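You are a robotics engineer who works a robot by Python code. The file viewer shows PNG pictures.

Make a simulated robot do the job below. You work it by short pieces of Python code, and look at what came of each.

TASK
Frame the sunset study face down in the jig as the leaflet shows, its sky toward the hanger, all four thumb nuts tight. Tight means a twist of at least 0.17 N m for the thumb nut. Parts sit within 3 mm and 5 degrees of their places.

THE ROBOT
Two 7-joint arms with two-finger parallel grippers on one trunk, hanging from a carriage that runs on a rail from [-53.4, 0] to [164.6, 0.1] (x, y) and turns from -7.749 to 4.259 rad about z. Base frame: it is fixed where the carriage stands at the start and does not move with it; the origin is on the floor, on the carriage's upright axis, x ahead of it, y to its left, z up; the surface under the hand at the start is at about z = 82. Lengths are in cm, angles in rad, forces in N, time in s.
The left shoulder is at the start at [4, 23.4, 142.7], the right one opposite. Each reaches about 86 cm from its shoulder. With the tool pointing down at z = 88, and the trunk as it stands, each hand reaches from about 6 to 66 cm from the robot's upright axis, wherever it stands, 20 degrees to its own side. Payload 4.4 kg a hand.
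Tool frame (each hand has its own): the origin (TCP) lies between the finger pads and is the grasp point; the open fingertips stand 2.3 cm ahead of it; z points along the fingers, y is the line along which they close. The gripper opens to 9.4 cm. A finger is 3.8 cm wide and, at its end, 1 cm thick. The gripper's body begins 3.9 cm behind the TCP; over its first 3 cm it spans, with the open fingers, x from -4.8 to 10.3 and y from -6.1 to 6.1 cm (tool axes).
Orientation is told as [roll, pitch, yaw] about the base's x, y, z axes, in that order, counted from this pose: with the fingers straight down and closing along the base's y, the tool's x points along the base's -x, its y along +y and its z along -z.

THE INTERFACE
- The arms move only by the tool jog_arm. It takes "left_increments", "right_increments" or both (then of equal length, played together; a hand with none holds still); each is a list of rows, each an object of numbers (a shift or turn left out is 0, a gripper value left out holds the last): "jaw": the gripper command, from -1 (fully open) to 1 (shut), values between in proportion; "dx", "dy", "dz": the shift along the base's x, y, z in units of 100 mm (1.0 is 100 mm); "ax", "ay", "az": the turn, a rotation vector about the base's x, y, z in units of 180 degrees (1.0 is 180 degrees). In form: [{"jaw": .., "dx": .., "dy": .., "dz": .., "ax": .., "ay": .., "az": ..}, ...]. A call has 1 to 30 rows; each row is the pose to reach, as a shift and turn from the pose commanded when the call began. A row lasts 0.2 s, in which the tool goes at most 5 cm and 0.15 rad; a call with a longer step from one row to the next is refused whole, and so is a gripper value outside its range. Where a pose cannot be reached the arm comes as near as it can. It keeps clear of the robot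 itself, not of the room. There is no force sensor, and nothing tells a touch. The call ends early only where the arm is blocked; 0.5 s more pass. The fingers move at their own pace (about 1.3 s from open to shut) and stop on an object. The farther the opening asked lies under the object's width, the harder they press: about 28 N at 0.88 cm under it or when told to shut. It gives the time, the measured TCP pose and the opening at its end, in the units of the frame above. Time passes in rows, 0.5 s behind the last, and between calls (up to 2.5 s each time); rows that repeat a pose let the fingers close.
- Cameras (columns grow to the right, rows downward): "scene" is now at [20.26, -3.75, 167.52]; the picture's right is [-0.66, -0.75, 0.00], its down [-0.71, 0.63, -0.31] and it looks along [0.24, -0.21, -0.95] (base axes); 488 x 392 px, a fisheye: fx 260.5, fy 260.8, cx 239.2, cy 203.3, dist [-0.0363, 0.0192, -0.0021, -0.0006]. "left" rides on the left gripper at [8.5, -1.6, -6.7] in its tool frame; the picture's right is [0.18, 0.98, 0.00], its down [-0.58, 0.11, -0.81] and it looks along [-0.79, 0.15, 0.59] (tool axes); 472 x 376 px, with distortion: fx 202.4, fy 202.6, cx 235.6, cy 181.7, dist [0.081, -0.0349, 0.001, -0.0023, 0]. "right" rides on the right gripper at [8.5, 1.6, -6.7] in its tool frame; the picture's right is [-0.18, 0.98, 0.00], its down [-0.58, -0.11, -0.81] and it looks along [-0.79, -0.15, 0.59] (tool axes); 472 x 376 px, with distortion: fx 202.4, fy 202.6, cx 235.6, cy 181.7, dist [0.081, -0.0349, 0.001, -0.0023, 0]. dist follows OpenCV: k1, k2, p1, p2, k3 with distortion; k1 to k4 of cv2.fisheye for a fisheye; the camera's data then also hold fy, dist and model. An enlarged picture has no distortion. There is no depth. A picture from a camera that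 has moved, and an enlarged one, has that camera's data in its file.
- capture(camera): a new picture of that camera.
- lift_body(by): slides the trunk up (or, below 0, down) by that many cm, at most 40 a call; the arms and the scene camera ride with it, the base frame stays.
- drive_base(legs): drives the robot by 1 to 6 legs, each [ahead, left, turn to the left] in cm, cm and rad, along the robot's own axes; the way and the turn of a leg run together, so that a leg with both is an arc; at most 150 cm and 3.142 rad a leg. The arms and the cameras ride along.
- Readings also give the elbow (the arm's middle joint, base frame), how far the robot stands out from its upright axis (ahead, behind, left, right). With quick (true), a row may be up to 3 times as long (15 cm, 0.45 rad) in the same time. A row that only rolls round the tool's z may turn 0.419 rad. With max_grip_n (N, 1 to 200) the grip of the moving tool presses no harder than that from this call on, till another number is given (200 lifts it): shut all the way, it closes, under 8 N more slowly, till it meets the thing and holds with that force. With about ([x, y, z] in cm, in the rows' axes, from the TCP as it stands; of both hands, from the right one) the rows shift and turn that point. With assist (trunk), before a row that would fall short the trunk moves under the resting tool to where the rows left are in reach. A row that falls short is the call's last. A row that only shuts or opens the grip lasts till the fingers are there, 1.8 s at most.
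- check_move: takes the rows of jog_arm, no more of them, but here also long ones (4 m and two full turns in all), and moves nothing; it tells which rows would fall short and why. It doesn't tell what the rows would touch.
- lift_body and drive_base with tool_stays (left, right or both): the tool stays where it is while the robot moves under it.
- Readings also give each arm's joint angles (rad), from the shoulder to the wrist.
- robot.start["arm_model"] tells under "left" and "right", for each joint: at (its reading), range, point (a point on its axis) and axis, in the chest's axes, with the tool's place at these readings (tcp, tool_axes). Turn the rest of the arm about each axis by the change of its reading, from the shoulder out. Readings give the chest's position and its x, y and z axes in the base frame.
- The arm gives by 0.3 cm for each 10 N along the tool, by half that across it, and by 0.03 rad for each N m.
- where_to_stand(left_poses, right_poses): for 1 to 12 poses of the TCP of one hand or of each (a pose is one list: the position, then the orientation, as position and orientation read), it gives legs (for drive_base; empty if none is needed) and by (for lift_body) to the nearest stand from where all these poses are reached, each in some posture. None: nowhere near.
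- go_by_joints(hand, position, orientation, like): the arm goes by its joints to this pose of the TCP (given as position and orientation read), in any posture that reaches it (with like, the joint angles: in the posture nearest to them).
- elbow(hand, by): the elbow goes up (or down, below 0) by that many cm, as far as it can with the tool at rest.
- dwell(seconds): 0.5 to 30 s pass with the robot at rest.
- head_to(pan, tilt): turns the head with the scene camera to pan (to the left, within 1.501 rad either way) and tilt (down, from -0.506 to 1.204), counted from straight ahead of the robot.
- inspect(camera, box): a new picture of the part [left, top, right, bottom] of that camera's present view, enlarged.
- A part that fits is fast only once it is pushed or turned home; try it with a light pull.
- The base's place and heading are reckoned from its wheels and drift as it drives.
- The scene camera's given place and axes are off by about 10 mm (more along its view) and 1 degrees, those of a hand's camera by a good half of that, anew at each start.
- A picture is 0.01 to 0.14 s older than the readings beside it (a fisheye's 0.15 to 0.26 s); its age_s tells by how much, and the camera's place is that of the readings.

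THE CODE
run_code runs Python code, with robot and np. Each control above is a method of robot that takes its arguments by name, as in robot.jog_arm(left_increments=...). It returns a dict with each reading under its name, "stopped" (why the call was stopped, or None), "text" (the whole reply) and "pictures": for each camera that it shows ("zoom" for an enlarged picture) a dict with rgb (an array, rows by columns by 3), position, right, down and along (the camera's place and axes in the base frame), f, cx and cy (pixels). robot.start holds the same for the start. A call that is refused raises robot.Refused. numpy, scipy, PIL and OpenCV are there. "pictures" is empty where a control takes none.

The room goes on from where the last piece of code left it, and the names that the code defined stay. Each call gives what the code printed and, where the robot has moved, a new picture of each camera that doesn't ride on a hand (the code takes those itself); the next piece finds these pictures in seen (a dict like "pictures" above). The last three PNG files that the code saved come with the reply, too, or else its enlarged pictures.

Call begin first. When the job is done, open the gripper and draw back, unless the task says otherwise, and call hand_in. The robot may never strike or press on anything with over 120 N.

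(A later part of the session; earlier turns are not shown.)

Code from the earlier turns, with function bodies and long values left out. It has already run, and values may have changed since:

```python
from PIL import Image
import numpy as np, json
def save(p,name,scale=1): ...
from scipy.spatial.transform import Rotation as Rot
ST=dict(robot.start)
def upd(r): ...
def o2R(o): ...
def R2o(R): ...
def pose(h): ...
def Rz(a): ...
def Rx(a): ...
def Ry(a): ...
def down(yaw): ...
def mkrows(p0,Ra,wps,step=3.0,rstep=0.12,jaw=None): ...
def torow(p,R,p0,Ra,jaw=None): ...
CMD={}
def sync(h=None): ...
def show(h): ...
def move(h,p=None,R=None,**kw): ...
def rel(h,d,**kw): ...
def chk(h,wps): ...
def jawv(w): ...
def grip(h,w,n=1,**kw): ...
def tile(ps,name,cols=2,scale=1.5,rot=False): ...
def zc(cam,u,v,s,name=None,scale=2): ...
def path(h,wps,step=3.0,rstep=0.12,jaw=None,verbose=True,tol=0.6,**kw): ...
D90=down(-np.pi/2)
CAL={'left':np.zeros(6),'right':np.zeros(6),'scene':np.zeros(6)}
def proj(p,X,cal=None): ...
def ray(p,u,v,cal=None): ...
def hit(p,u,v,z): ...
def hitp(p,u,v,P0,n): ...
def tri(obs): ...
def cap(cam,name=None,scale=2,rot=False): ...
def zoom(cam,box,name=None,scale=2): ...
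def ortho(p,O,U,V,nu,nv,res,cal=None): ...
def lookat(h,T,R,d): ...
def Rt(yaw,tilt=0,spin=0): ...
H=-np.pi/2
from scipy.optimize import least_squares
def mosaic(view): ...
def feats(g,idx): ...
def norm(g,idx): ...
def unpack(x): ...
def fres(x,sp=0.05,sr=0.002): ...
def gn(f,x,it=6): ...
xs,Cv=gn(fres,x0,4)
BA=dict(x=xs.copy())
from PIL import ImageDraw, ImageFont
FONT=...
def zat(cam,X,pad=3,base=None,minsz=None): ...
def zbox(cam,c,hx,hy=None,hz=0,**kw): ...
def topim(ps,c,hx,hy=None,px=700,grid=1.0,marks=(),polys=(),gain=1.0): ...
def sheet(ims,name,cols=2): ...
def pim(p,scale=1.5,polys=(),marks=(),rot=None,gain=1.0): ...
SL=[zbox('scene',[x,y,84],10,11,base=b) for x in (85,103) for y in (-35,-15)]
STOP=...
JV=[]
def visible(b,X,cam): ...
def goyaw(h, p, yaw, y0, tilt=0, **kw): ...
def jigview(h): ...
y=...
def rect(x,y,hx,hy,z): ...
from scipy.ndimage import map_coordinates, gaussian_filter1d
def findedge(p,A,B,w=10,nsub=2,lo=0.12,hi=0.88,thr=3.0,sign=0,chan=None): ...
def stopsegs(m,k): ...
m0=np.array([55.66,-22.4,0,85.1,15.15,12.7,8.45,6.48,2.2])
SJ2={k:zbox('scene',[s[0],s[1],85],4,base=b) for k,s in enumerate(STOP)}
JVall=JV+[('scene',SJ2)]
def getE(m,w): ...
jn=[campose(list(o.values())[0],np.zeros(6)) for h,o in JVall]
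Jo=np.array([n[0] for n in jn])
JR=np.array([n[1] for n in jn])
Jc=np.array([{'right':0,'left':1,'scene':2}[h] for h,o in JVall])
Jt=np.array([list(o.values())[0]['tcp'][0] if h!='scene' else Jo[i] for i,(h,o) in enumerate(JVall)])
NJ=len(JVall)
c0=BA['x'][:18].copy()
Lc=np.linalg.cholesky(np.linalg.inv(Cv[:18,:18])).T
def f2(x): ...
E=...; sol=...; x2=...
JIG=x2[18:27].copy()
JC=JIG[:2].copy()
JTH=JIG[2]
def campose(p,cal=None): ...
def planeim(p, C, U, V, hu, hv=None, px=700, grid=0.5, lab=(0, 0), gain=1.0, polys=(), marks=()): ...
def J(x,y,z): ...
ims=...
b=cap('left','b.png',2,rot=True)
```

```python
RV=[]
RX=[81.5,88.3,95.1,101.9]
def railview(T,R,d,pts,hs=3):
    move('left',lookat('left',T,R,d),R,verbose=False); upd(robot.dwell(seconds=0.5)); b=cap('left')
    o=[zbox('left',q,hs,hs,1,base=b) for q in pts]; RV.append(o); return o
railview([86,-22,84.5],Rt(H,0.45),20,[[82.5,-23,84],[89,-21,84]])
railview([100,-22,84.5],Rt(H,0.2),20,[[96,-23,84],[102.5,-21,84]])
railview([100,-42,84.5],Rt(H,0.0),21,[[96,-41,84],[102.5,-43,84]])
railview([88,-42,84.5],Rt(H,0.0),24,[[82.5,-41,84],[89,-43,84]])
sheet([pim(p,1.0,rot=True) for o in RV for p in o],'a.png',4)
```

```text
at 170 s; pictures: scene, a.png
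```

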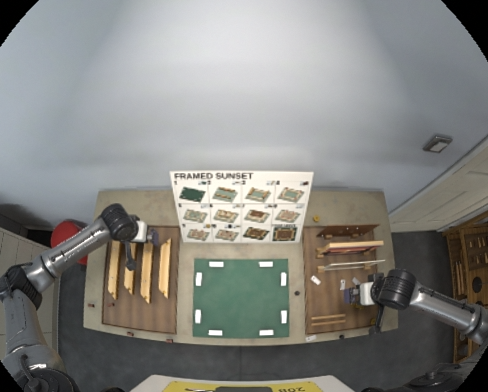

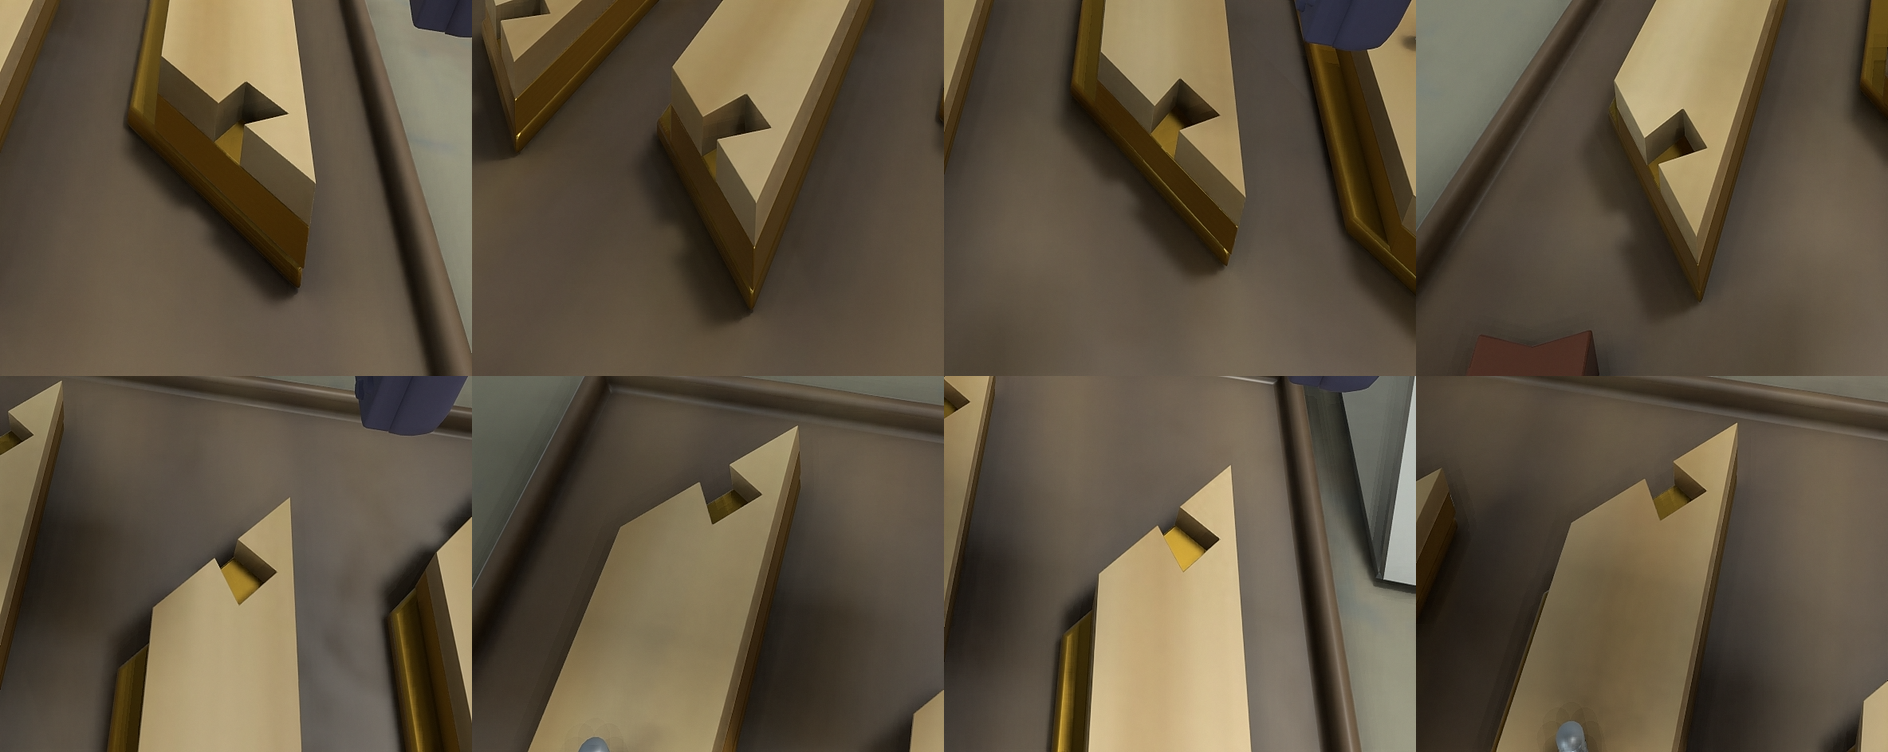

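```python
def fit(model,x0,views,ws=(14,7,4),prior=None,verbose=True,nsub=2,**kw):
    # model(x)-> array (n,2,3) of segments; views: list of p or (p, idx list)
    x=np.array(x0,float)
    for w in ws:
        SG=model(x); Es=[]
        for v in views:
            p,idx=(v,range(len(SG))) if isinstance(v,dict) else v
            L=[(k,s,q,n) for k in idx for s,q,n,g in findedge(p,SG[k][0],SG[k][1],w=w,nsub=nsub,**kw)]
            if L: Es.append((p,np.array([l[0] for l in L]),np.array([l[1] for l in L]),np.array([l[2] for l in L]),np.array([l[3] for l in L])))
        def f(x):
            SG=model(x); r=[]
            for p,k,s,q,n in Es:
                X=SG[k,0]+s[:,None]*(SG[k,1]-SG[k,0]); r.append(((proj(p,X)-q)*n).sum(1))
            if prior is not None: r.append((x-np.array(x0))/np.array(prior))
            return np.concatenate(r)
        sol=least_squares(f,x,loss='cauchy',f_scale=max(1.5,w/3),x_scale='jac'); x=sol.x
    n=sum(len(e[1]) for e in Es)
    if verbose: print('fit n',n,'med',np.median(np.abs(sol.fun[:n])).round(2),'p90',np.percentile(np.abs(sol.fun[:n]),90).round(2),x.round(3))
    return x
def railpoly(L,W):
    # local: u along the rail, v inward from the outer edge
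    h=L/2; s=np.sqrt(.5); pts=[]
    def end(sg):
        m=np.array([-sg*s,s]); n=np.array([-sg*s,-s]); T=np.array([sg*h,0]); c=T+m*KC
        return [T,c-m*KW0,c-m*KW1+n*KL,c+m*KW1+n*KL,c+m*KW0,np.array([sg*(h-W),W])]
    return np.array(end(1)+end(-1)[::-1])
KC,KW0,KW1,KL=2.25,0.42,0.62,1.0
def railmodel(x,L):
    P=railpoly(L,x[4]); P=np.c_[P,np.zeros(len(P))]@Rz(x[2]).T+[x[0],x[1],x[3]]
    return np.stack([P,np.roll(P,-1,0)],1)
def allrails(x):
    global KC,KW0,KW1,KL
    KC,KW0,KW1,KL=x[16:20]
    return np.concatenate([railmodel([*x[3*i:3*i+3],x[12],x[13]],x[14+(i%2)]) for i in range(4)])
sc=lambda x,y,z:hit(SL[0],*proj(SL[0],[x,y,84]),z)
x0=np.array(sum([[*sc(xx,-32.55,85)[:2],-np.pi/2] for xx in (81.27,88.15,95.03,101.92)],[])+[85,3.3,21.7,26.7,2.25,.42,.62,1.0])
vs=[(p,range(12*i,12*i+12)) for o,ii in zip(RV,[(0,1),(2,3),(2,3),(0,1)]) for p,i in zip(o,ii)]
SG=allrails(x0)
sheet([pim(p,1.0,rot=True,polys=[SG[list(i)][:,0]]) for p,i in vs],'a.png',4)
```

```text
at 170 s; pictures: a.png
```

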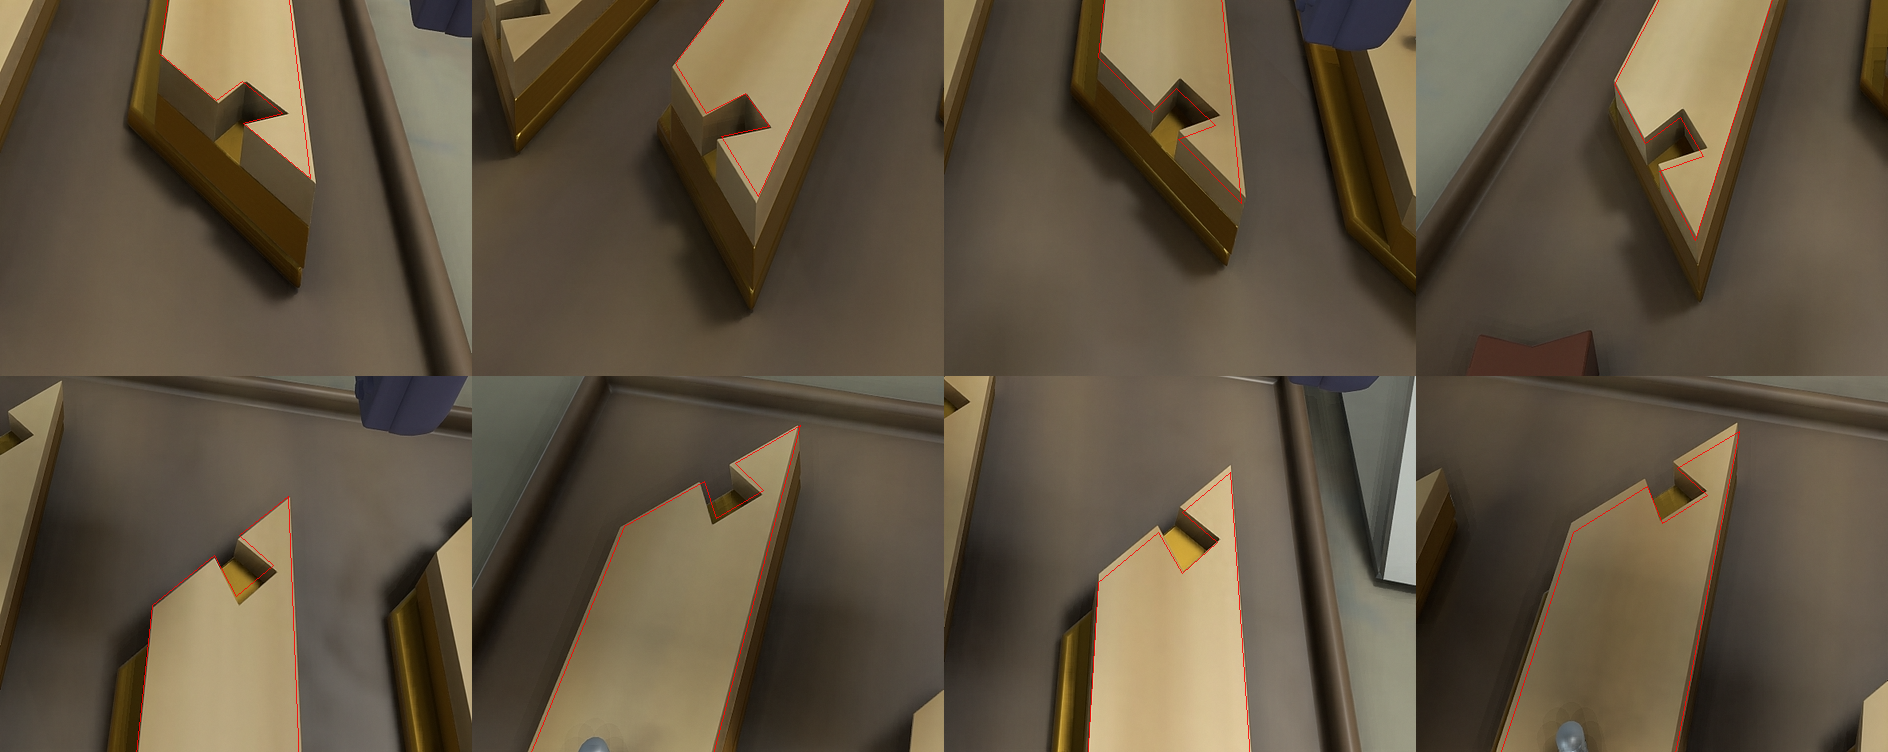

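```python
def fit(model,x0,views,ws=(12,7,4),prior=None,verbose=True,seglen=1.2,usedv=True,maxsub=40,**kw):
    x=np.array(x0,float); nx=len(x); x00=x.copy()
    views=[(v,None) if isinstance(v,dict) else v for v in views]
    keys=[]
    for p,_ in views:
        k=(p['cam'],tuple(np.round(p['position'],2)),tuple(np.round(p['along'],4)))
        if k not in keys: keys.append(k)
        p['_g']=keys.index(k)
    x=np.r_[x,np.zeros(6*len(keys) if usedv else 0)]
    def setdv(x):
        if usedv:
            for p,_ in views: p['dv']=x[nx+6*p['_g']:nx+6*p['_g']+6].copy()
    for w in ws:
        setdv(x); SG=model(x[:nx]); Es=[]
        for p,idx in views:
            L=[]
            for k in (range(len(SG)) if idx is None else idx):
                ln=np.linalg.norm(SG[k][0]-SG[k][1]); e=min(0.12,0.25/ln)
                for s,q,n,g in findedge(p,SG[k][0],SG[k][1],w=w if p['cam']!='scene' else max(2.5,w/2.5),nsub=int(np.clip(round(ln/seglen),1,maxsub)),lo=e,hi=1-e,**kw): L.append((k,s,q,n))
            if L: Es.append((p,*[np.array([l[i] for l in L]) for i in range(4)]))
        def f(x):
            setdv(x); SG=model(x[:nx]); r=[]
            for p,k,s,q,n in Es:
                X=SG[k,0]+s[:,None]*(SG[k,1]-SG[k,0]); r.append(((proj(p,X)-q)*n).sum(1)*(2.0 if p['cam']=='scene' else 1))
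            r=np.concatenate(r); cs=max(1.5,w/2.5); r=np.sign(r)*cs*np.sqrt(np.log1p((r/cs)**2))
            r=[r]
            if prior is not None: r.append((x[:nx]-x00)/np.array(prior))
            if usedv: r.append((x[nx:].reshape(-1,6)/[.05,.05,.05,.0012,.0012,.0012]).ravel())
            return np.concatenate(r)
        sol=least_squares(f,x,x_scale='jac',max_nfev=25); x=sol.x
    setdv(x); n=sum(len(e[1]) for e in Es)
    if verbose: print('fit n',n,'med',np.median(np.abs(sol.fun[:n])).round(2),'p90',np.percentile(np.abs(sol.fun[:n]),90).round(2),x[:nx].round(3))
    return x[:nx]
path('left',[([92,-25,105],D90),([112,-20,108],D90)])
b=cap('scene'); SR=[zbox('scene',[x,y,85],7.5,7.5,base=b) for x in (86,99.5) for y in (-40,-25)]
xr=fit(allrails,x0,vs+SR)
SG=allrails(xr)
sheet([pim(p,1.0,rot=True,polys=[SG[list(i)][:,0]]) for p,i in vs],'a.png',4)
RAIL=[np.r_[xr[3*i:3*i+3],xr[12:14]] for i in range(4)]; RL=[xr[14],xr[15]]*2
def mitre(p,i,sg,gain=1.8):
    r=RAIL[i]; T=Rz(r[2])@[sg*RL[i]/2,0,0]+[r[0],r[1],r[3]]; m=Rz(r[2])@[-sg*.7071,.7071,0]
    return planeim(p,T+m*3+[0,0,-1.2],-m,[0,0,1],3.5,2.0,px=1200,lab=(-3,r[3]-1.2),grid=0.25,gain=gain)
sheet([mitre(RV[0][0],0,-1)],'b.png',1)
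```

```text
left p [111.98 -20.   107.99] o [ 0.001 -0.004 -1.57 ] w 9.42 q [ 0.17  1.78 -1.23  1.99  1.24 -0.54  0.46] t 173.4
fit n 397 med 0.21 p90 0.48 [  80.95   -32.215   -1.57    87.752  -32.193   -1.569   94.552  -32.168   -1.568  101.353  -32.156   -1.569   85.203    3.292   21.741   26.741 -469.001
 -329.332 1016.856    0.723]
at 173 s; pictures: scene, a.png, b.png
```

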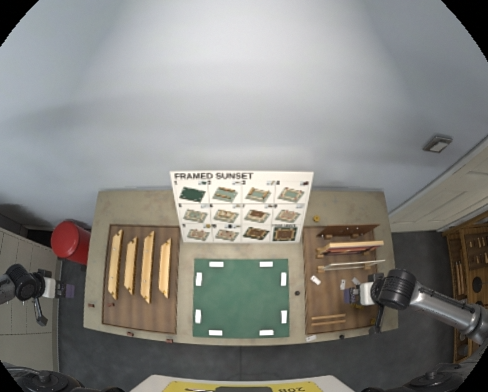

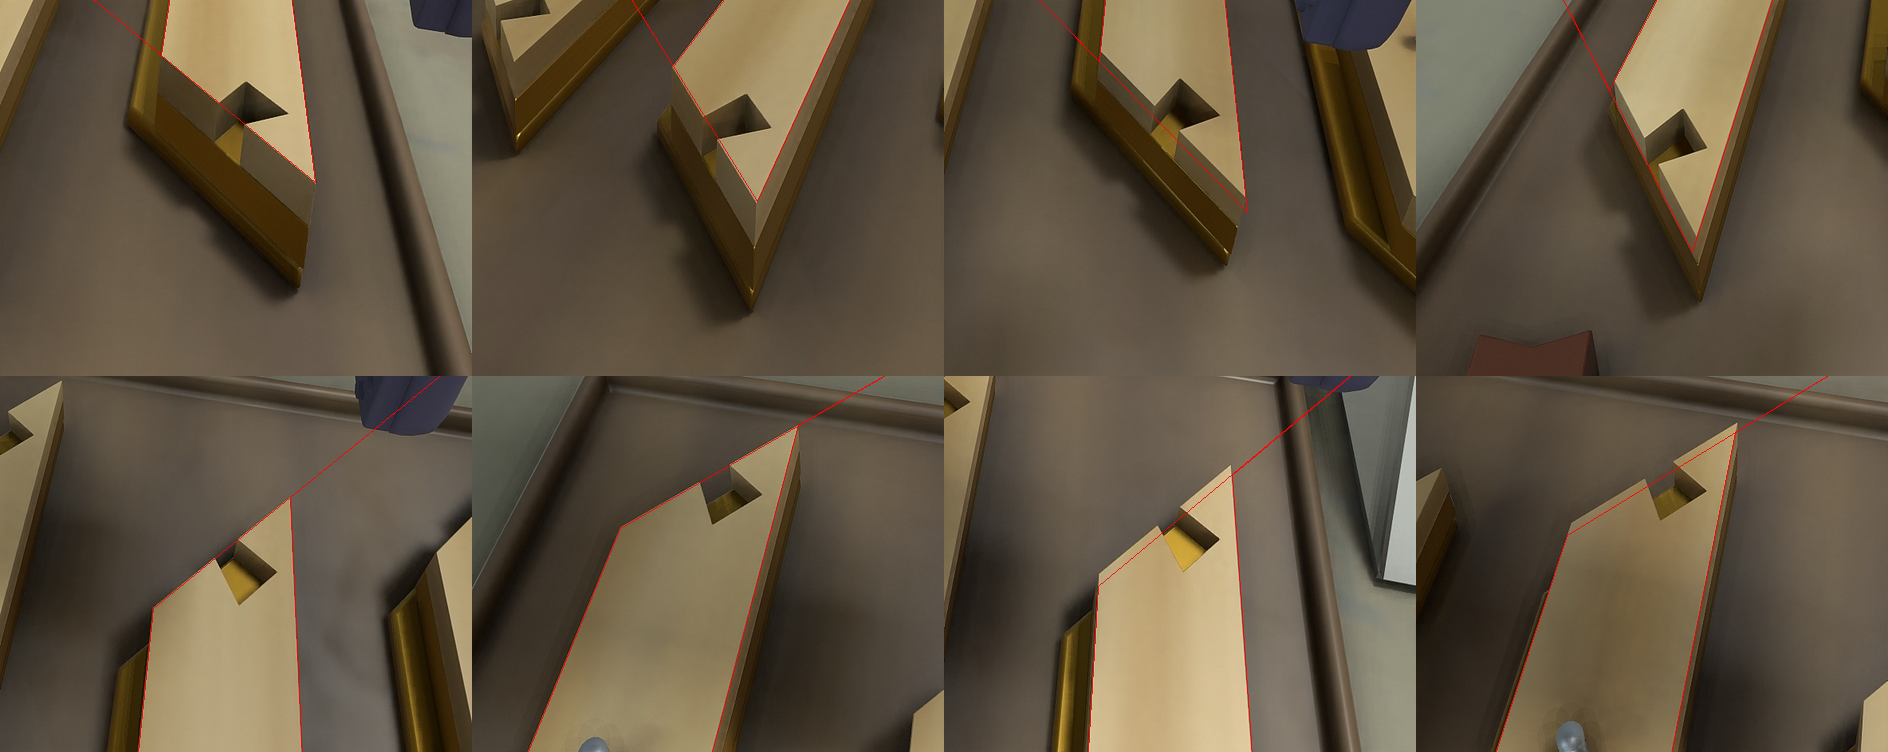

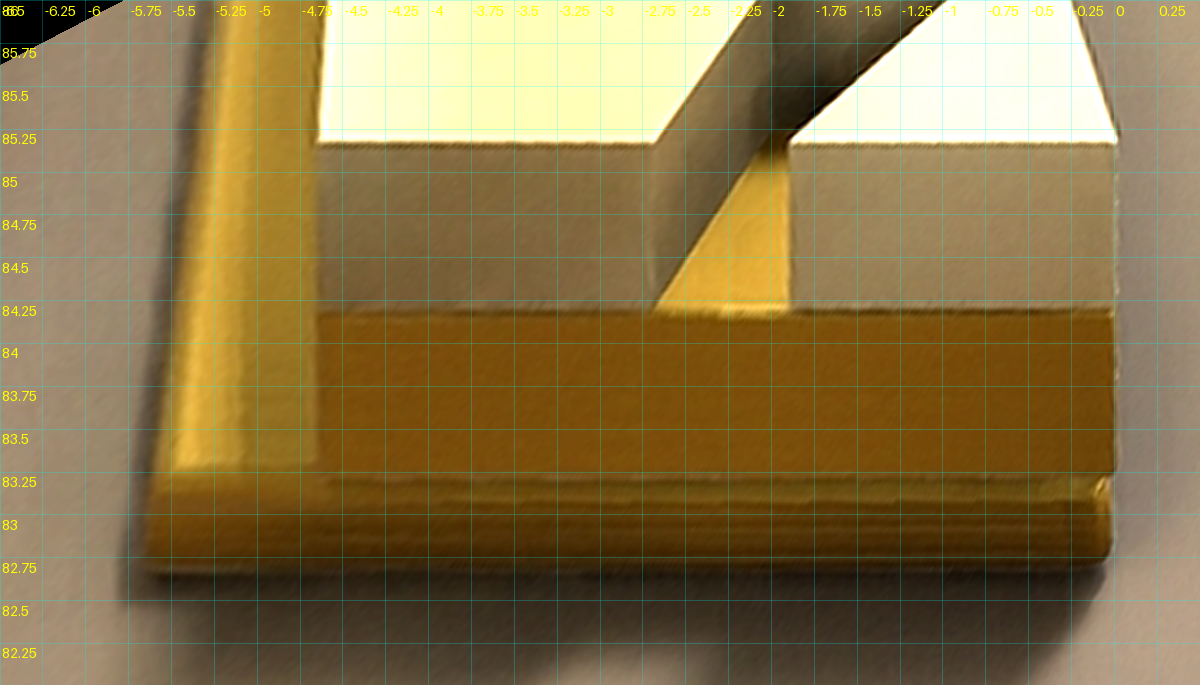

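```python
x0=np.r_[xr[:16],2.3,.41,.62,1.0]
xr=fit(allrails,x0,vs+SR,prior=[.3,.3,.02]*4+[.3,.2,.3,.3,.2,.1,.1,.2])
SG=allrails(xr)
sheet([pim(p,1.0,rot=True,polys=[SG[list(i)][:,0]]) for p,i in vs],'a.png',4)
RAIL=[np.r_[xr[3*i:3*i+3],xr[12:14]] for i in range(4)]; RL=[xr[14],xr[15]]*2
```

```text
fit n 489 med 0.16 p90 0.44 [ 80.948 -32.331  -1.569  87.751 -32.319  -1.569  94.552 -32.304  -1.569 101.353 -32.291  -1.569  85.209   3.292  21.731  26.74    2.308   0.412   0.622
   1.116]
at 173 s; pictures: a.png
```

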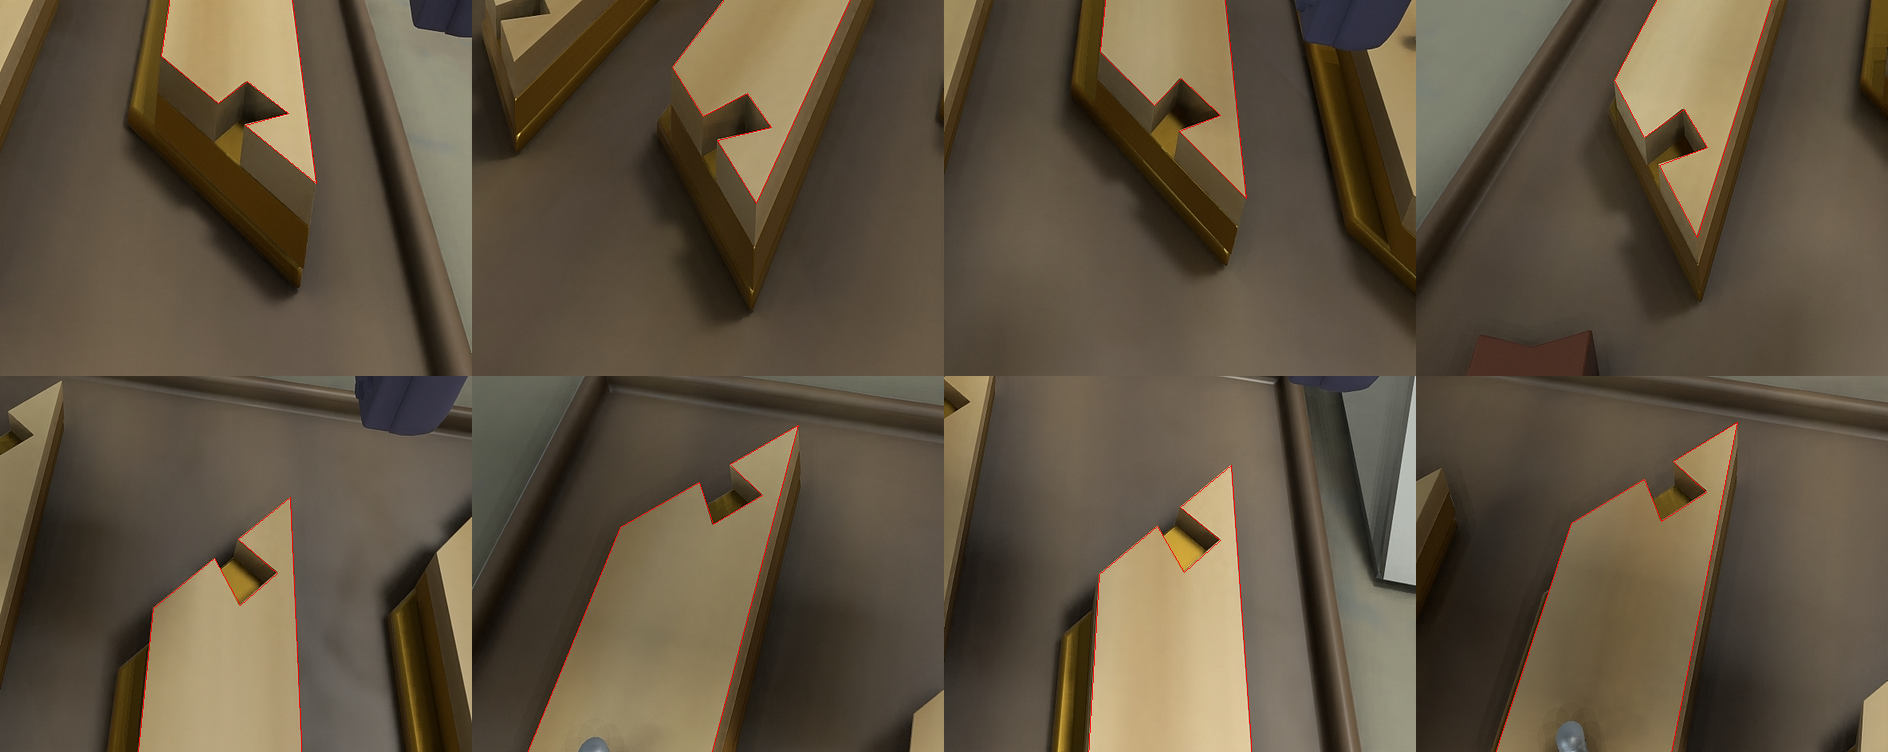

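```python
def perr(h,p,R):
    pm,Rm=pose(h); return np.array(p,float)-pm, Rot.from_matrix(R@Rm.T).as_rotvec()
def nudge(h,dp=(0,0,0),dr=(0,0,0),n=1,**kw):
    p0,Ra=CMD[h]; p=p0+np.array(dp,float); R=Rot.from_rotvec(dr).as_matrix()@Ra
    rows=[torow(p0+(p-p0)*i/n,Rot.from_rotvec(np.array(dr,float)*i/n).as_matrix()@Ra,p0,Ra) for i in range(1,n+1)]
    r=upd(robot.jog_arm(**{h+'_increments':rows},**kw)); CMD[h]=(p,R)
    if r['stopped']: print('STOPPED',r['stopped']); sync(h); raise RuntimeError('stopped')
def servo(h,p,R,it=4,tp=0.07,tr=0.003,gain=0.8,verbose=True,mask=(1,1,1)):
    for i in range(it):
        e,er=perr(h,p,R); e=e*np.array(mask)
        if verbose>1: print('  e',e.round(2),er.round(4))
        if np.abs(e).max()<tp and np.abs(er).max()<tr: break
        nudge(h,e*gain,er*gain)
    e,er=perr(h,p,R)
    if verbose: print(h,'at',pose(h)[0].round(2),'err',e.round(2),er.round(4),'bias',(CMD[h][0]-pose(h)[0]).round(2))
def railgrasp(i):
    r=RAIL[i]; return Rz(r[2])@[0,r[4]/2,0]+[r[0],r[1],r[3]+0.85]
g=railgrasp(1); print(g)
Y=-1.5*np.pi+0.002
goyaw('left',[92,-28,100],-np.pi,H); goyaw('left',g+[0,0,6],Y,-np.pi)
grip('left',4.8)
servo('left',g+[0,0,6],Rt(Y),it=6,tp=0.0,verbose=2)
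b=cap('left','a.png',2)
```

```text
[ 89.39711229 -32.31601342  86.05900643]
left p [ 91.84 -27.83 100.05] o [ 0.     0.001 -3.138] w 9.42 q [ 0.36  1.23 -1.22  2.06  0.8  -1.07 -0.6 ] t 176.8
left p [ 89.45 -32.41  92.06] o [-0.001 -0.005  1.569] w 9.42 q [ 0.58  1.01 -1.51  1.75  0.81 -0.95 -2.16] t 180.0
left grip 4.79 None
  e [-0.05  0.11 -0.  ] [-0.005   0.001   0.0038]
  e [ 0.03  0.   -0.04] [ 0.003  -0.005  -0.0032]
  e [ 0.06 -0.01 -0.03] [ 0.003  -0.005  -0.0032]
  e [ 0.05 -0.07 -0.04] [ 0.003   0.004  -0.0032]
  e [0.04 0.11 0.14] [-0.006   0.004   0.0068]
  e [-0.   -0.08 -0.02] [ 0.     -0.006  -0.0032]
left at [ 89.38 -32.26  92.08] err [ 0.02 -0.06 -0.02] [ 0.002   0.005  -0.0032] bias [ 0.11  0.01 -0.02]
at 185 s; pictures: scene, a.png
```

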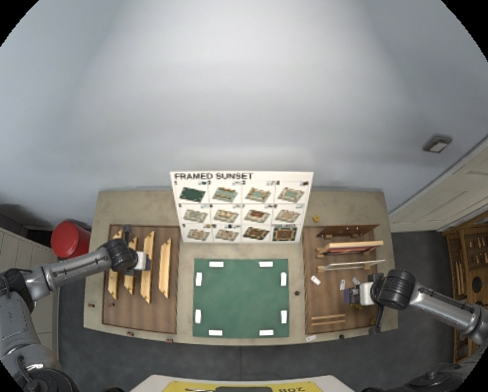

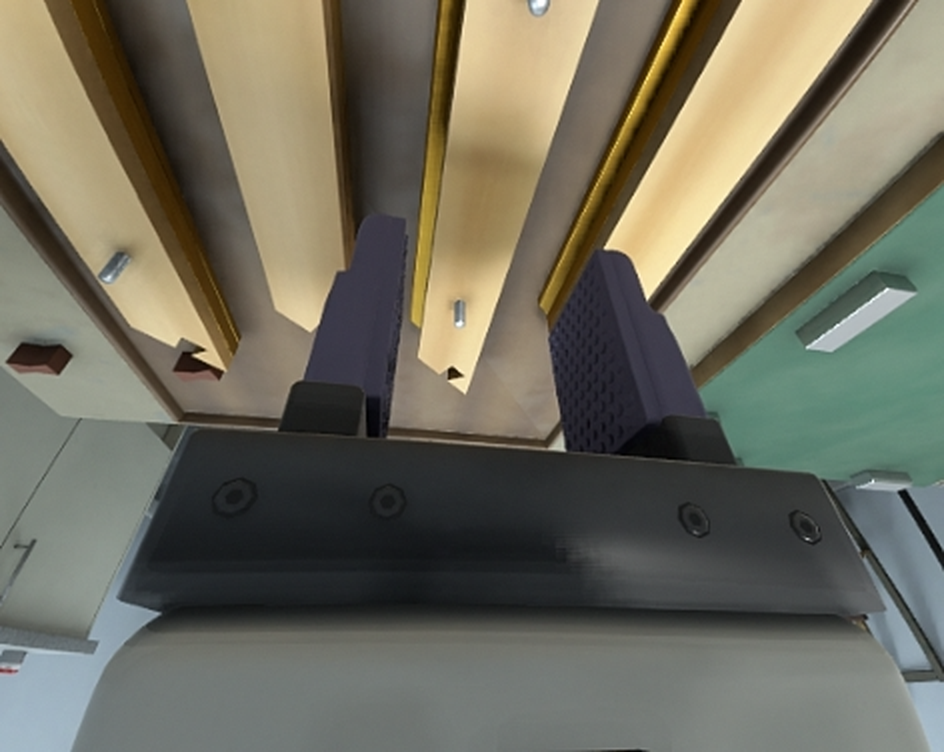

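```python
def T2B(h,X,p=None):
    o,R=pose(h) if p is None else p['tcp']; return np.array(X,float)@R.T+o
def servo(h,p,R,it=4,tp=0.07,tr=0.0045,gain=0.7,rgain=0.45,verbose=True,mask=(1,1,1)):
    for i in range(it):
        e,er=perr(h,p,R); e=e*np.array(mask)
        if verbose>1: print('  e',e.round(2),er.round(4))
        if np.abs(e).max()<tp and np.abs(er).max()<tr: break
        nudge(h,e*gain,er*rgain)
    e,er=perr(h,p,R)
    if verbose: print(h,'at',pose(h)[0].round(2),'err',e.round(2),er.round(4),'bias',(CMD[h][0]-pose(h)[0]).round(2))
z=zoom('left',[150,90,360,258])
o,R=pose('left')
ims=[planeim(z,T2B('left',[0,2.4,0]),R[:,0],-R[:,2],3.5,3.5,lab=(0,0),gain=2.5),planeim(z,T2B('left',[1.9,0,0]),R[:,1],-R[:,2],4.5,4.5,lab=(0,0),gain=2.5)]
sheet(ims,'a.png')
move('left',g+[0,0,2.0],Rt(Y),step=2); servo('left',g+[0,0,2],Rt(Y))
rel('left',[0,0,-2],step=1); servo('left',g,Rt(Y))
b=cap('left','b.png',2)
```

```text
left p [ 89.39 -32.21  88.03] o [0.005 0.002 1.575] w 4.79 q [ 0.54  0.94 -1.52  1.61  0.8  -0.87 -2.19] t 185.7
left at [ 89.4  -32.46  88.08] err [-0.    0.14 -0.02] [-0.005   0.001   0.0028] bias [-0.05  0.2   0.07]
left p [ 89.34 -32.33  86.15] o [ 0.001 -0.005  1.57 ] w 4.79 q [ 0.53  0.9  -1.52  1.54  0.8  -0.84 -2.21] t 188.5
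left at [ 89.36 -32.34  86.06] err [ 0.04  0.02 -0.  ] [-0.004   0.002   0.0048] bias [ 0.03  0.03 -0.1 ]
at 190 s; pictures: scene, a.png, b.png
```

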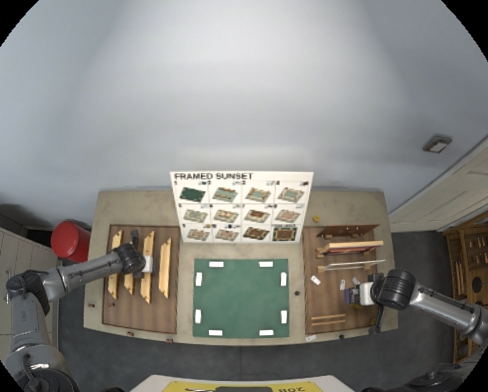

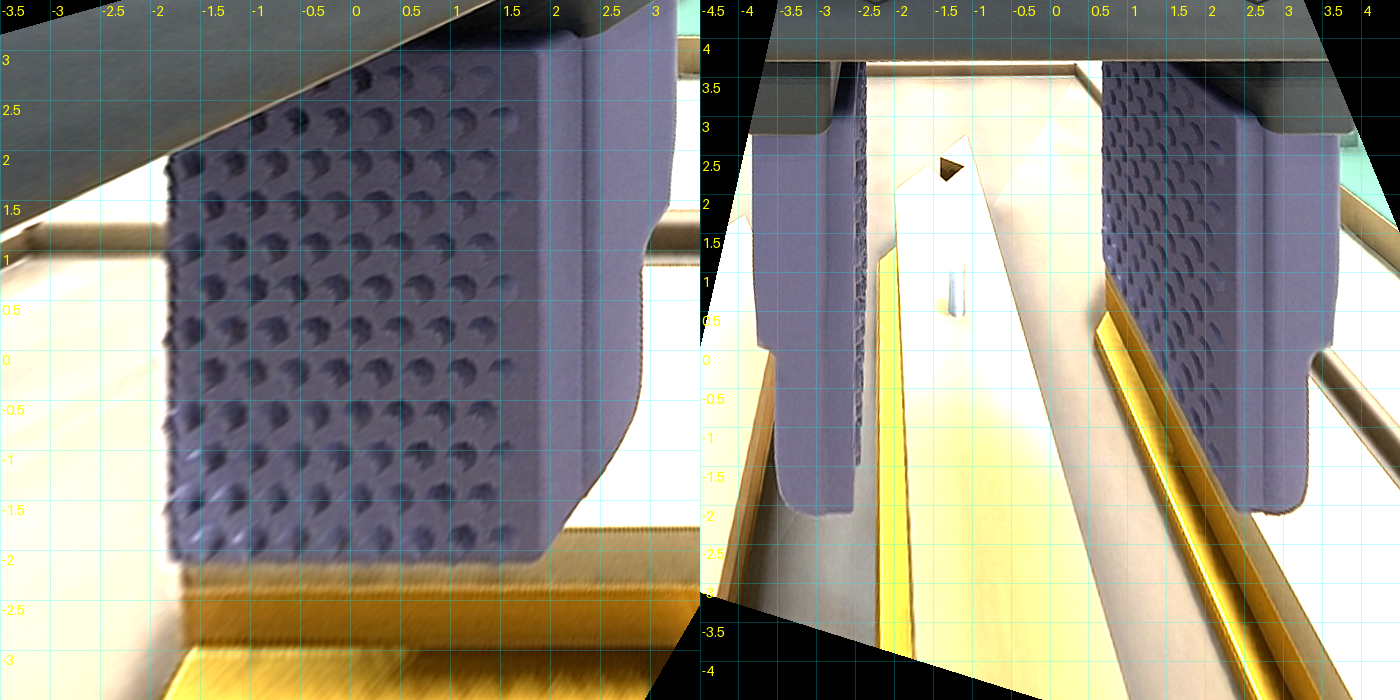

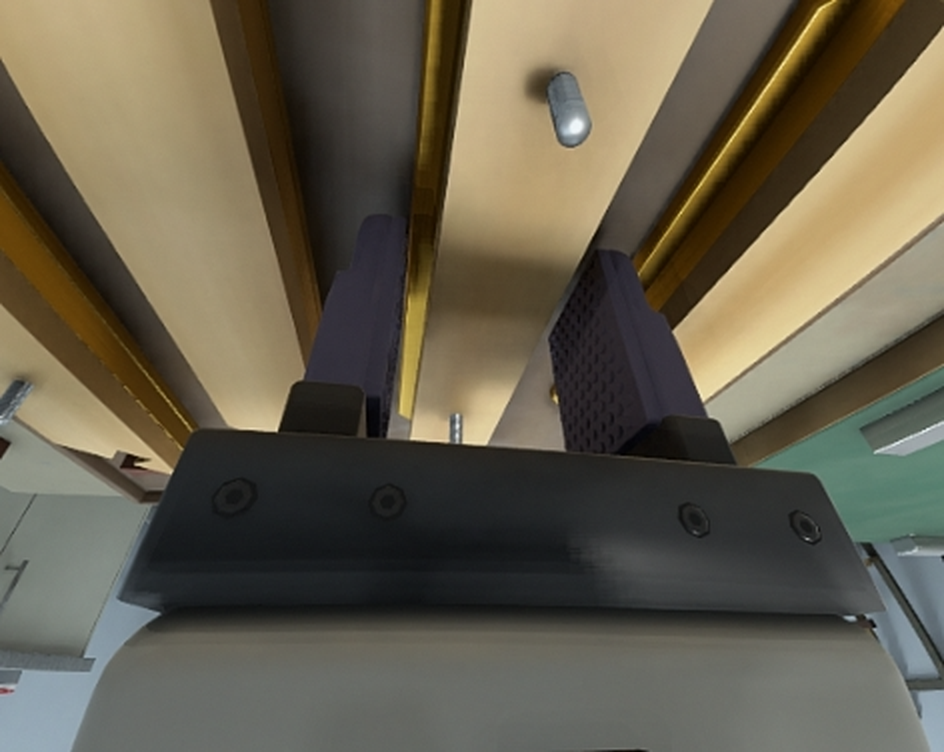

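```python
grip('left',3.5); grip('left',2.2,n=2); show('left')
GP=pose('left')
rel('left',[0,0,1.0],step=0.5); rel('left',[0,0,5],step=1.5)
z1=zoom('left',[170,0,390,175]); z2=zoom('left',[190,160,290,240])
def inhand(P,GP): return (np.array(P)-GP[0])@GP[1]
RP=inhand(railmodel(RAIL[1],RL[1])[:,0],GP); print(RP.round(2))
sheet([pim(z,1.5,polys=[T2B('left',RP)[[0,11]],T2B('left',RP)[[5,6]]]) for z in (z1,z2)],'a.png')
o,R=pose('left')
planeim(z1,T2B('left',[3,0,0.85]),R[:,0],-R[:,1],5,3,px=1300,lab=(3,0)).save('b.png')
```

```text
left grip 3.47 None
left grip 3.26 None
left p [ 89.4  -32.33  86.03] o [-0.002 -0.004  1.568] w 3.26 q [ 0.53  0.9  -1.53  1.54  0.81 -0.84 -2.21] t 192.0
left p [ 89.44 -32.23  87.2 ] o [-0.002 -0.004  1.57 ] w 3.26 q [ 0.53  0.92 -1.52  1.58  0.8  -0.86 -2.2 ] t 192.7
left p [ 89.36 -32.31  91.99] o [-0.002 -0.004  1.568] w 3.26 q [ 0.57  1.01 -1.51  1.74  0.82 -0.95 -2.17] t 194.0
[[ 13.37   1.59   0.76]
 [ 12.02   0.26   0.77]
 [ 11.38   1.2    0.77]
 [ 10.5    0.32   0.78]
 [ 11.43  -0.32   0.78]
 [ 10.06  -1.69   0.78]
 [-10.1   -1.6    0.86]
 [-11.46  -0.22   0.87]
 [-10.52   0.41   0.86]
 [-11.39   1.3    0.86]
 [-12.04   0.36   0.87]
 [-13.37   1.71   0.87]]
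at 194 s; pictures: scene, a.png, b.png
```

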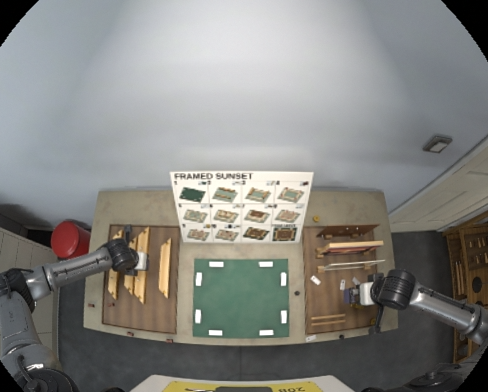

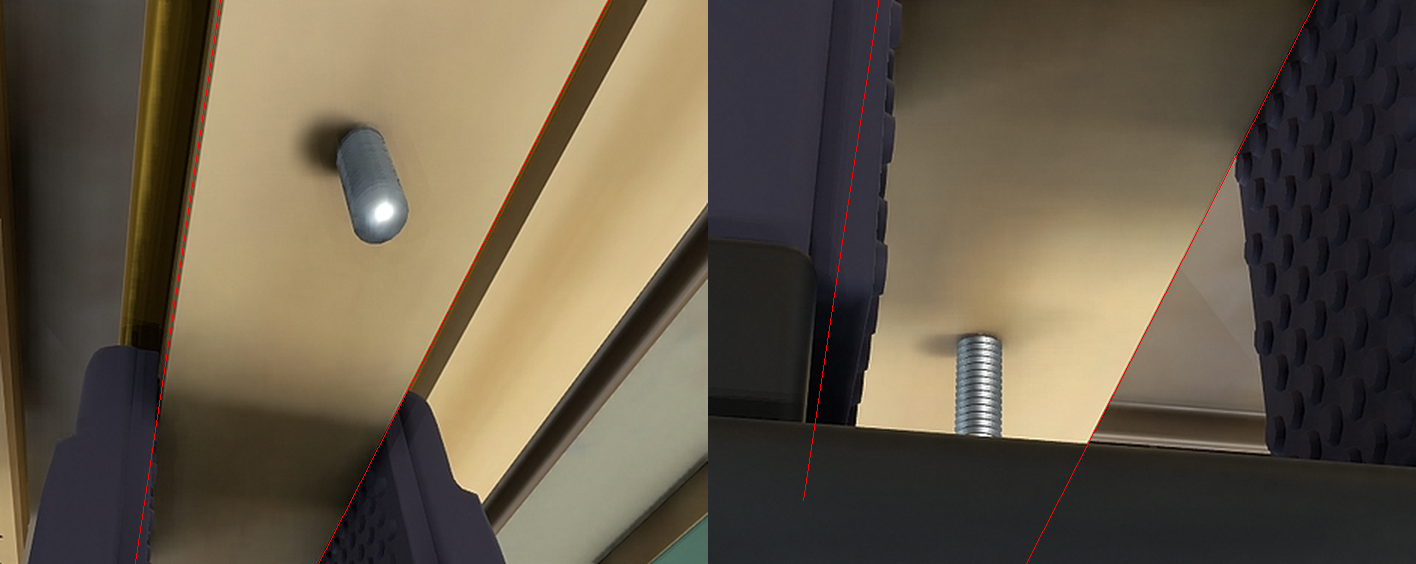

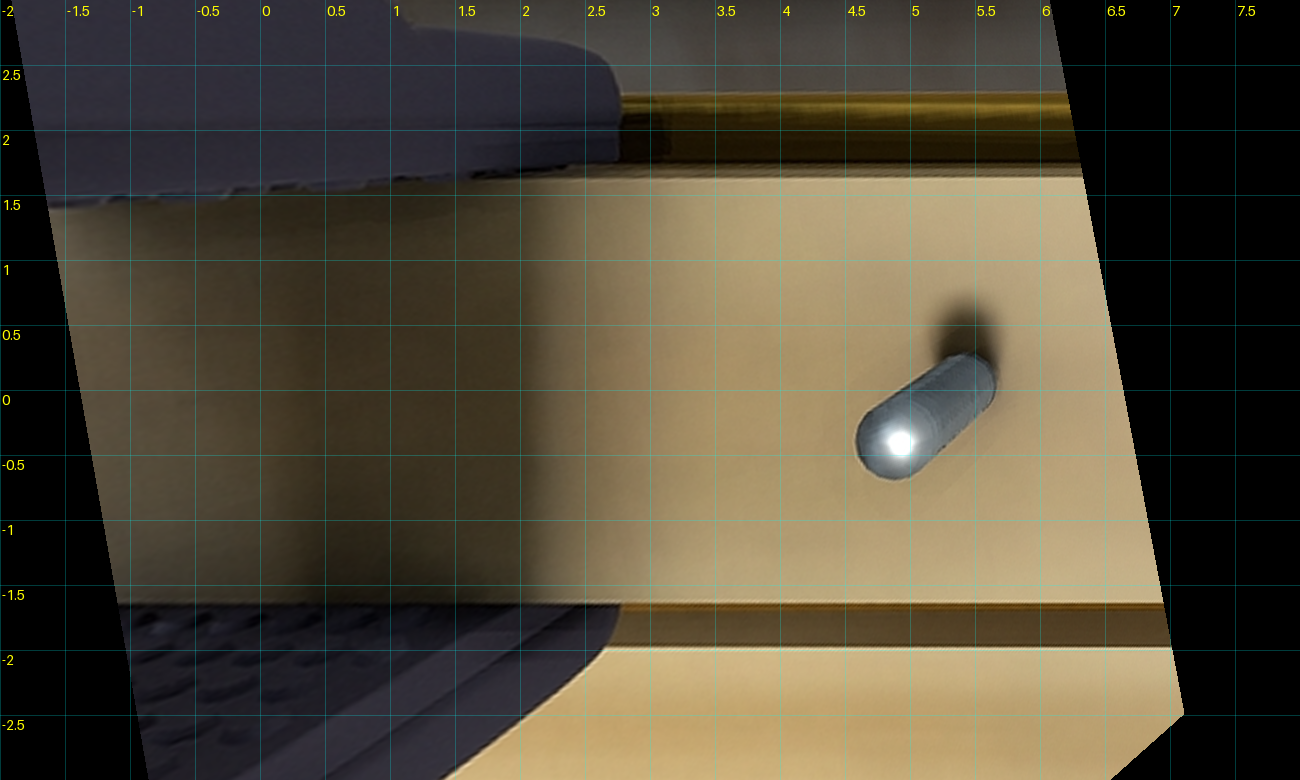

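```python
ZJ=83.93; ZR=ZJ+2.6
path('left',[([89,-22,95],Rt(Y))]); goyaw('left',[70,-22,95],-np.pi+JTH,Y)
Rp=Rt(-np.pi+JTH); tgt=J(0,-9.27,ZR+0.82)
path('left',[(tgt+[0,0.3,5],Rp),(tgt+[0,0.3,1.6],Rp)],step=2.5); servo('left',tgt+[0,0.3,1.6],Rp)
b=cap('scene'); SS=[zbox('scene',J(x,-9.5,87),6,6,base=b) for x in (-11,11)]
sheet([topim(SS[1],J(11,-9.5,ZR+1.6),5),topim(SS[0],J(-11,-9.5,ZR+1.6),5)],'a.png')
b=cap('left','b.png',2)
```

```text
left p [ 89.06 -22.09  94.94] o [-0.002 -0.004  1.57 ] w 3.26 q [ 0.43  1.16 -1.53  2.04  0.58 -0.97 -1.94] t 195.2
left p [ 70.12 -22.03  94.95] o [ 0.003 -0.001 -3.14 ] w 3.26 q [ 0.15  0.66 -1.19  2.06  0.37 -1.48 -0.35] t 198.4
left p [ 55.53 -31.24  88.84] o [0.002 0.    3.139] w 3.26 q [ 0.32  0.21 -1.22  1.48  0.38 -1.42 -0.44] t 200.6
left at [ 55.69 -31.37  88.96] err [-0.02  0.05 -0.01] [ 0.002  -0.002  -0.0033] bias [ 0.09 -0.    0.07]
at 201 s; pictures: scene, a.png, b.png
```

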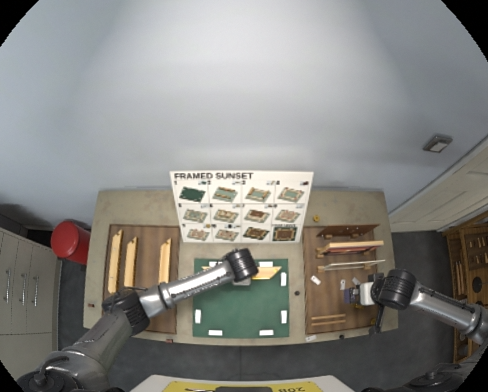

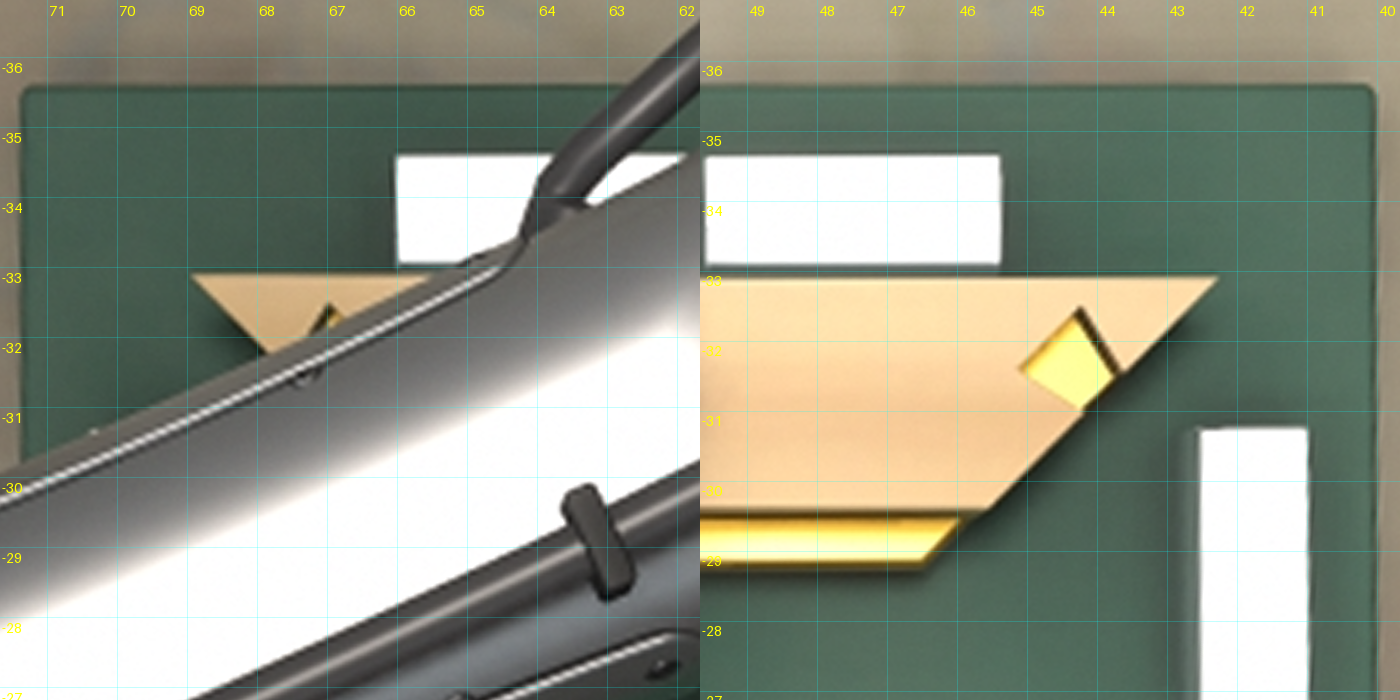

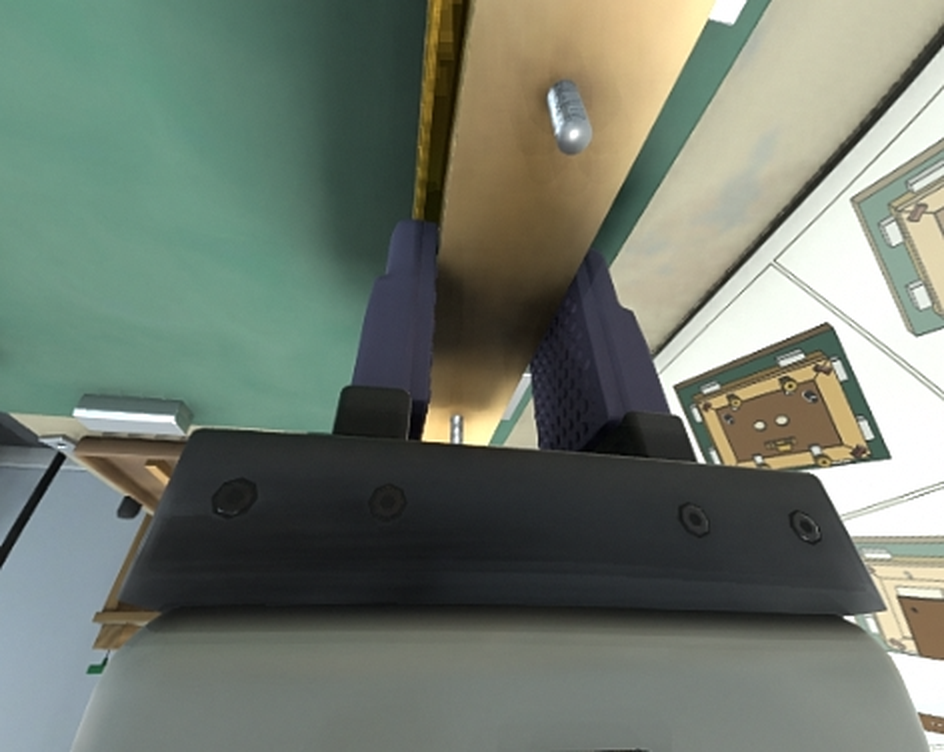

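```python
rel('left',[0,0,-1.45],step=0.5); servo('left',tgt+[0,0.3,0.15],Rp)
nudge('left',[0,-0.42,0],n=2); show('left')
nudge('left',[0,0,-0.22],n=1); show('left')
grip('left',4.4,n=2)
rel('left',[0,0,6],step=2)
path('left',[([70,-24,98],Rp)]); goyaw('left',[100,-28,96],H+0.002,-np.pi)
def stopsall(m): return np.concatenate([stopsegs(m,k) for k in range(8)])
def scenejig(z=86.5):
    b=cap('scene'); SS=[zbox('scene',J(x,y,z),7.9,6.8,base=b) for x in (-7.8,7.8) for y in (-6.5,6.5)]
    fit(lambda x:stopsall(JIG),[0.],SS,prior=[1],ws=(8,5),verbose=True,chan=[1,-0.5,0.5],sign=0)
    print('scene dv',SS[0]['dv'].round(4))
    return SS
SS=scenejig()
KC,KW0,KW1,KL=xr[16:20]
def fitrail(i,x0,views,**kw):
    return fit(lambda x:railmodel([x[0],x[1],x[2],ZR,3.292],RL[i]),x0,views,prior=[.3,.3,.02],usedv=False,**kw)
def toJ(p): return Rz(-JTH)[:2,:2]@(np.array(p[:2])-JC)
xa=fitrail(1,[*J(0,-10.92,0)[:2],JTH],SS); print(toJ(xa),xa[2]-JTH)
topim(SS,J(0,0,ZR),16,13.5,px=1400,grid=2,polys=[railmodel([*xa,ZR,3.292],RL[1])[:,0]]).save('a.png')
```

```text
left p [ 55.75 -31.26  87.66] o [ 0.002 -0.002 -3.136] w 3.26 q [ 0.32  0.2  -1.22  1.44  0.38 -1.38 -0.44] t 201.9
left at [ 55.71 -31.31  87.43] err [-0.04 -0.01  0.07] [ 0.002  -0.002  -0.0033] bias [ 0.06 -0.01  0.06]
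left p [ 55.69 -31.79  87.55] o [-0.004 -0.001  3.142] w 3.26 q [ 0.33  0.2  -1.22  1.43  0.39 -1.38 -0.45] t 203.7
left p [ 55.69 -31.67  87.22] o [-0.001 -0.006 -3.141] w 3.26 q [ 0.32  0.2  -1.22  1.43  0.38 -1.37 -0.45] t 204.0
left grip 4.36 None
left p [ 55.73 -31.81  93.15] o [ 0.    -0.006 -3.141] w 4.36 q [ 0.34  0.24 -1.19  1.63  0.41 -1.54 -0.41] t 206.0
left p [ 70.   -24.35  98.25] o [ 0.    -0.008 -3.141] w 4.36 q [ 0.19  0.67 -1.14  2.12  0.44 -1.56 -0.37] t 207.7
left p [ 99.86 -28.11  95.96] o [ 0.005  0.002 -1.568] w 4.36 q [-0.21  1.1  -0.5   1.83  0.84 -1.09  0.53] t 211.0
fit n 48 med 0.17 p90 0.42 [0.]
scene dv [ 0.0128 -0.0072  0.0336 -0.0001 -0.0005  0.    ]
fit n 62 med 0.18 p90 1.28 [ 55.767 -33.282   0.002]
[  0.08895514 -10.93358612] -6.947828318921902e-06
at 211 s; pictures: scene, a.png
```

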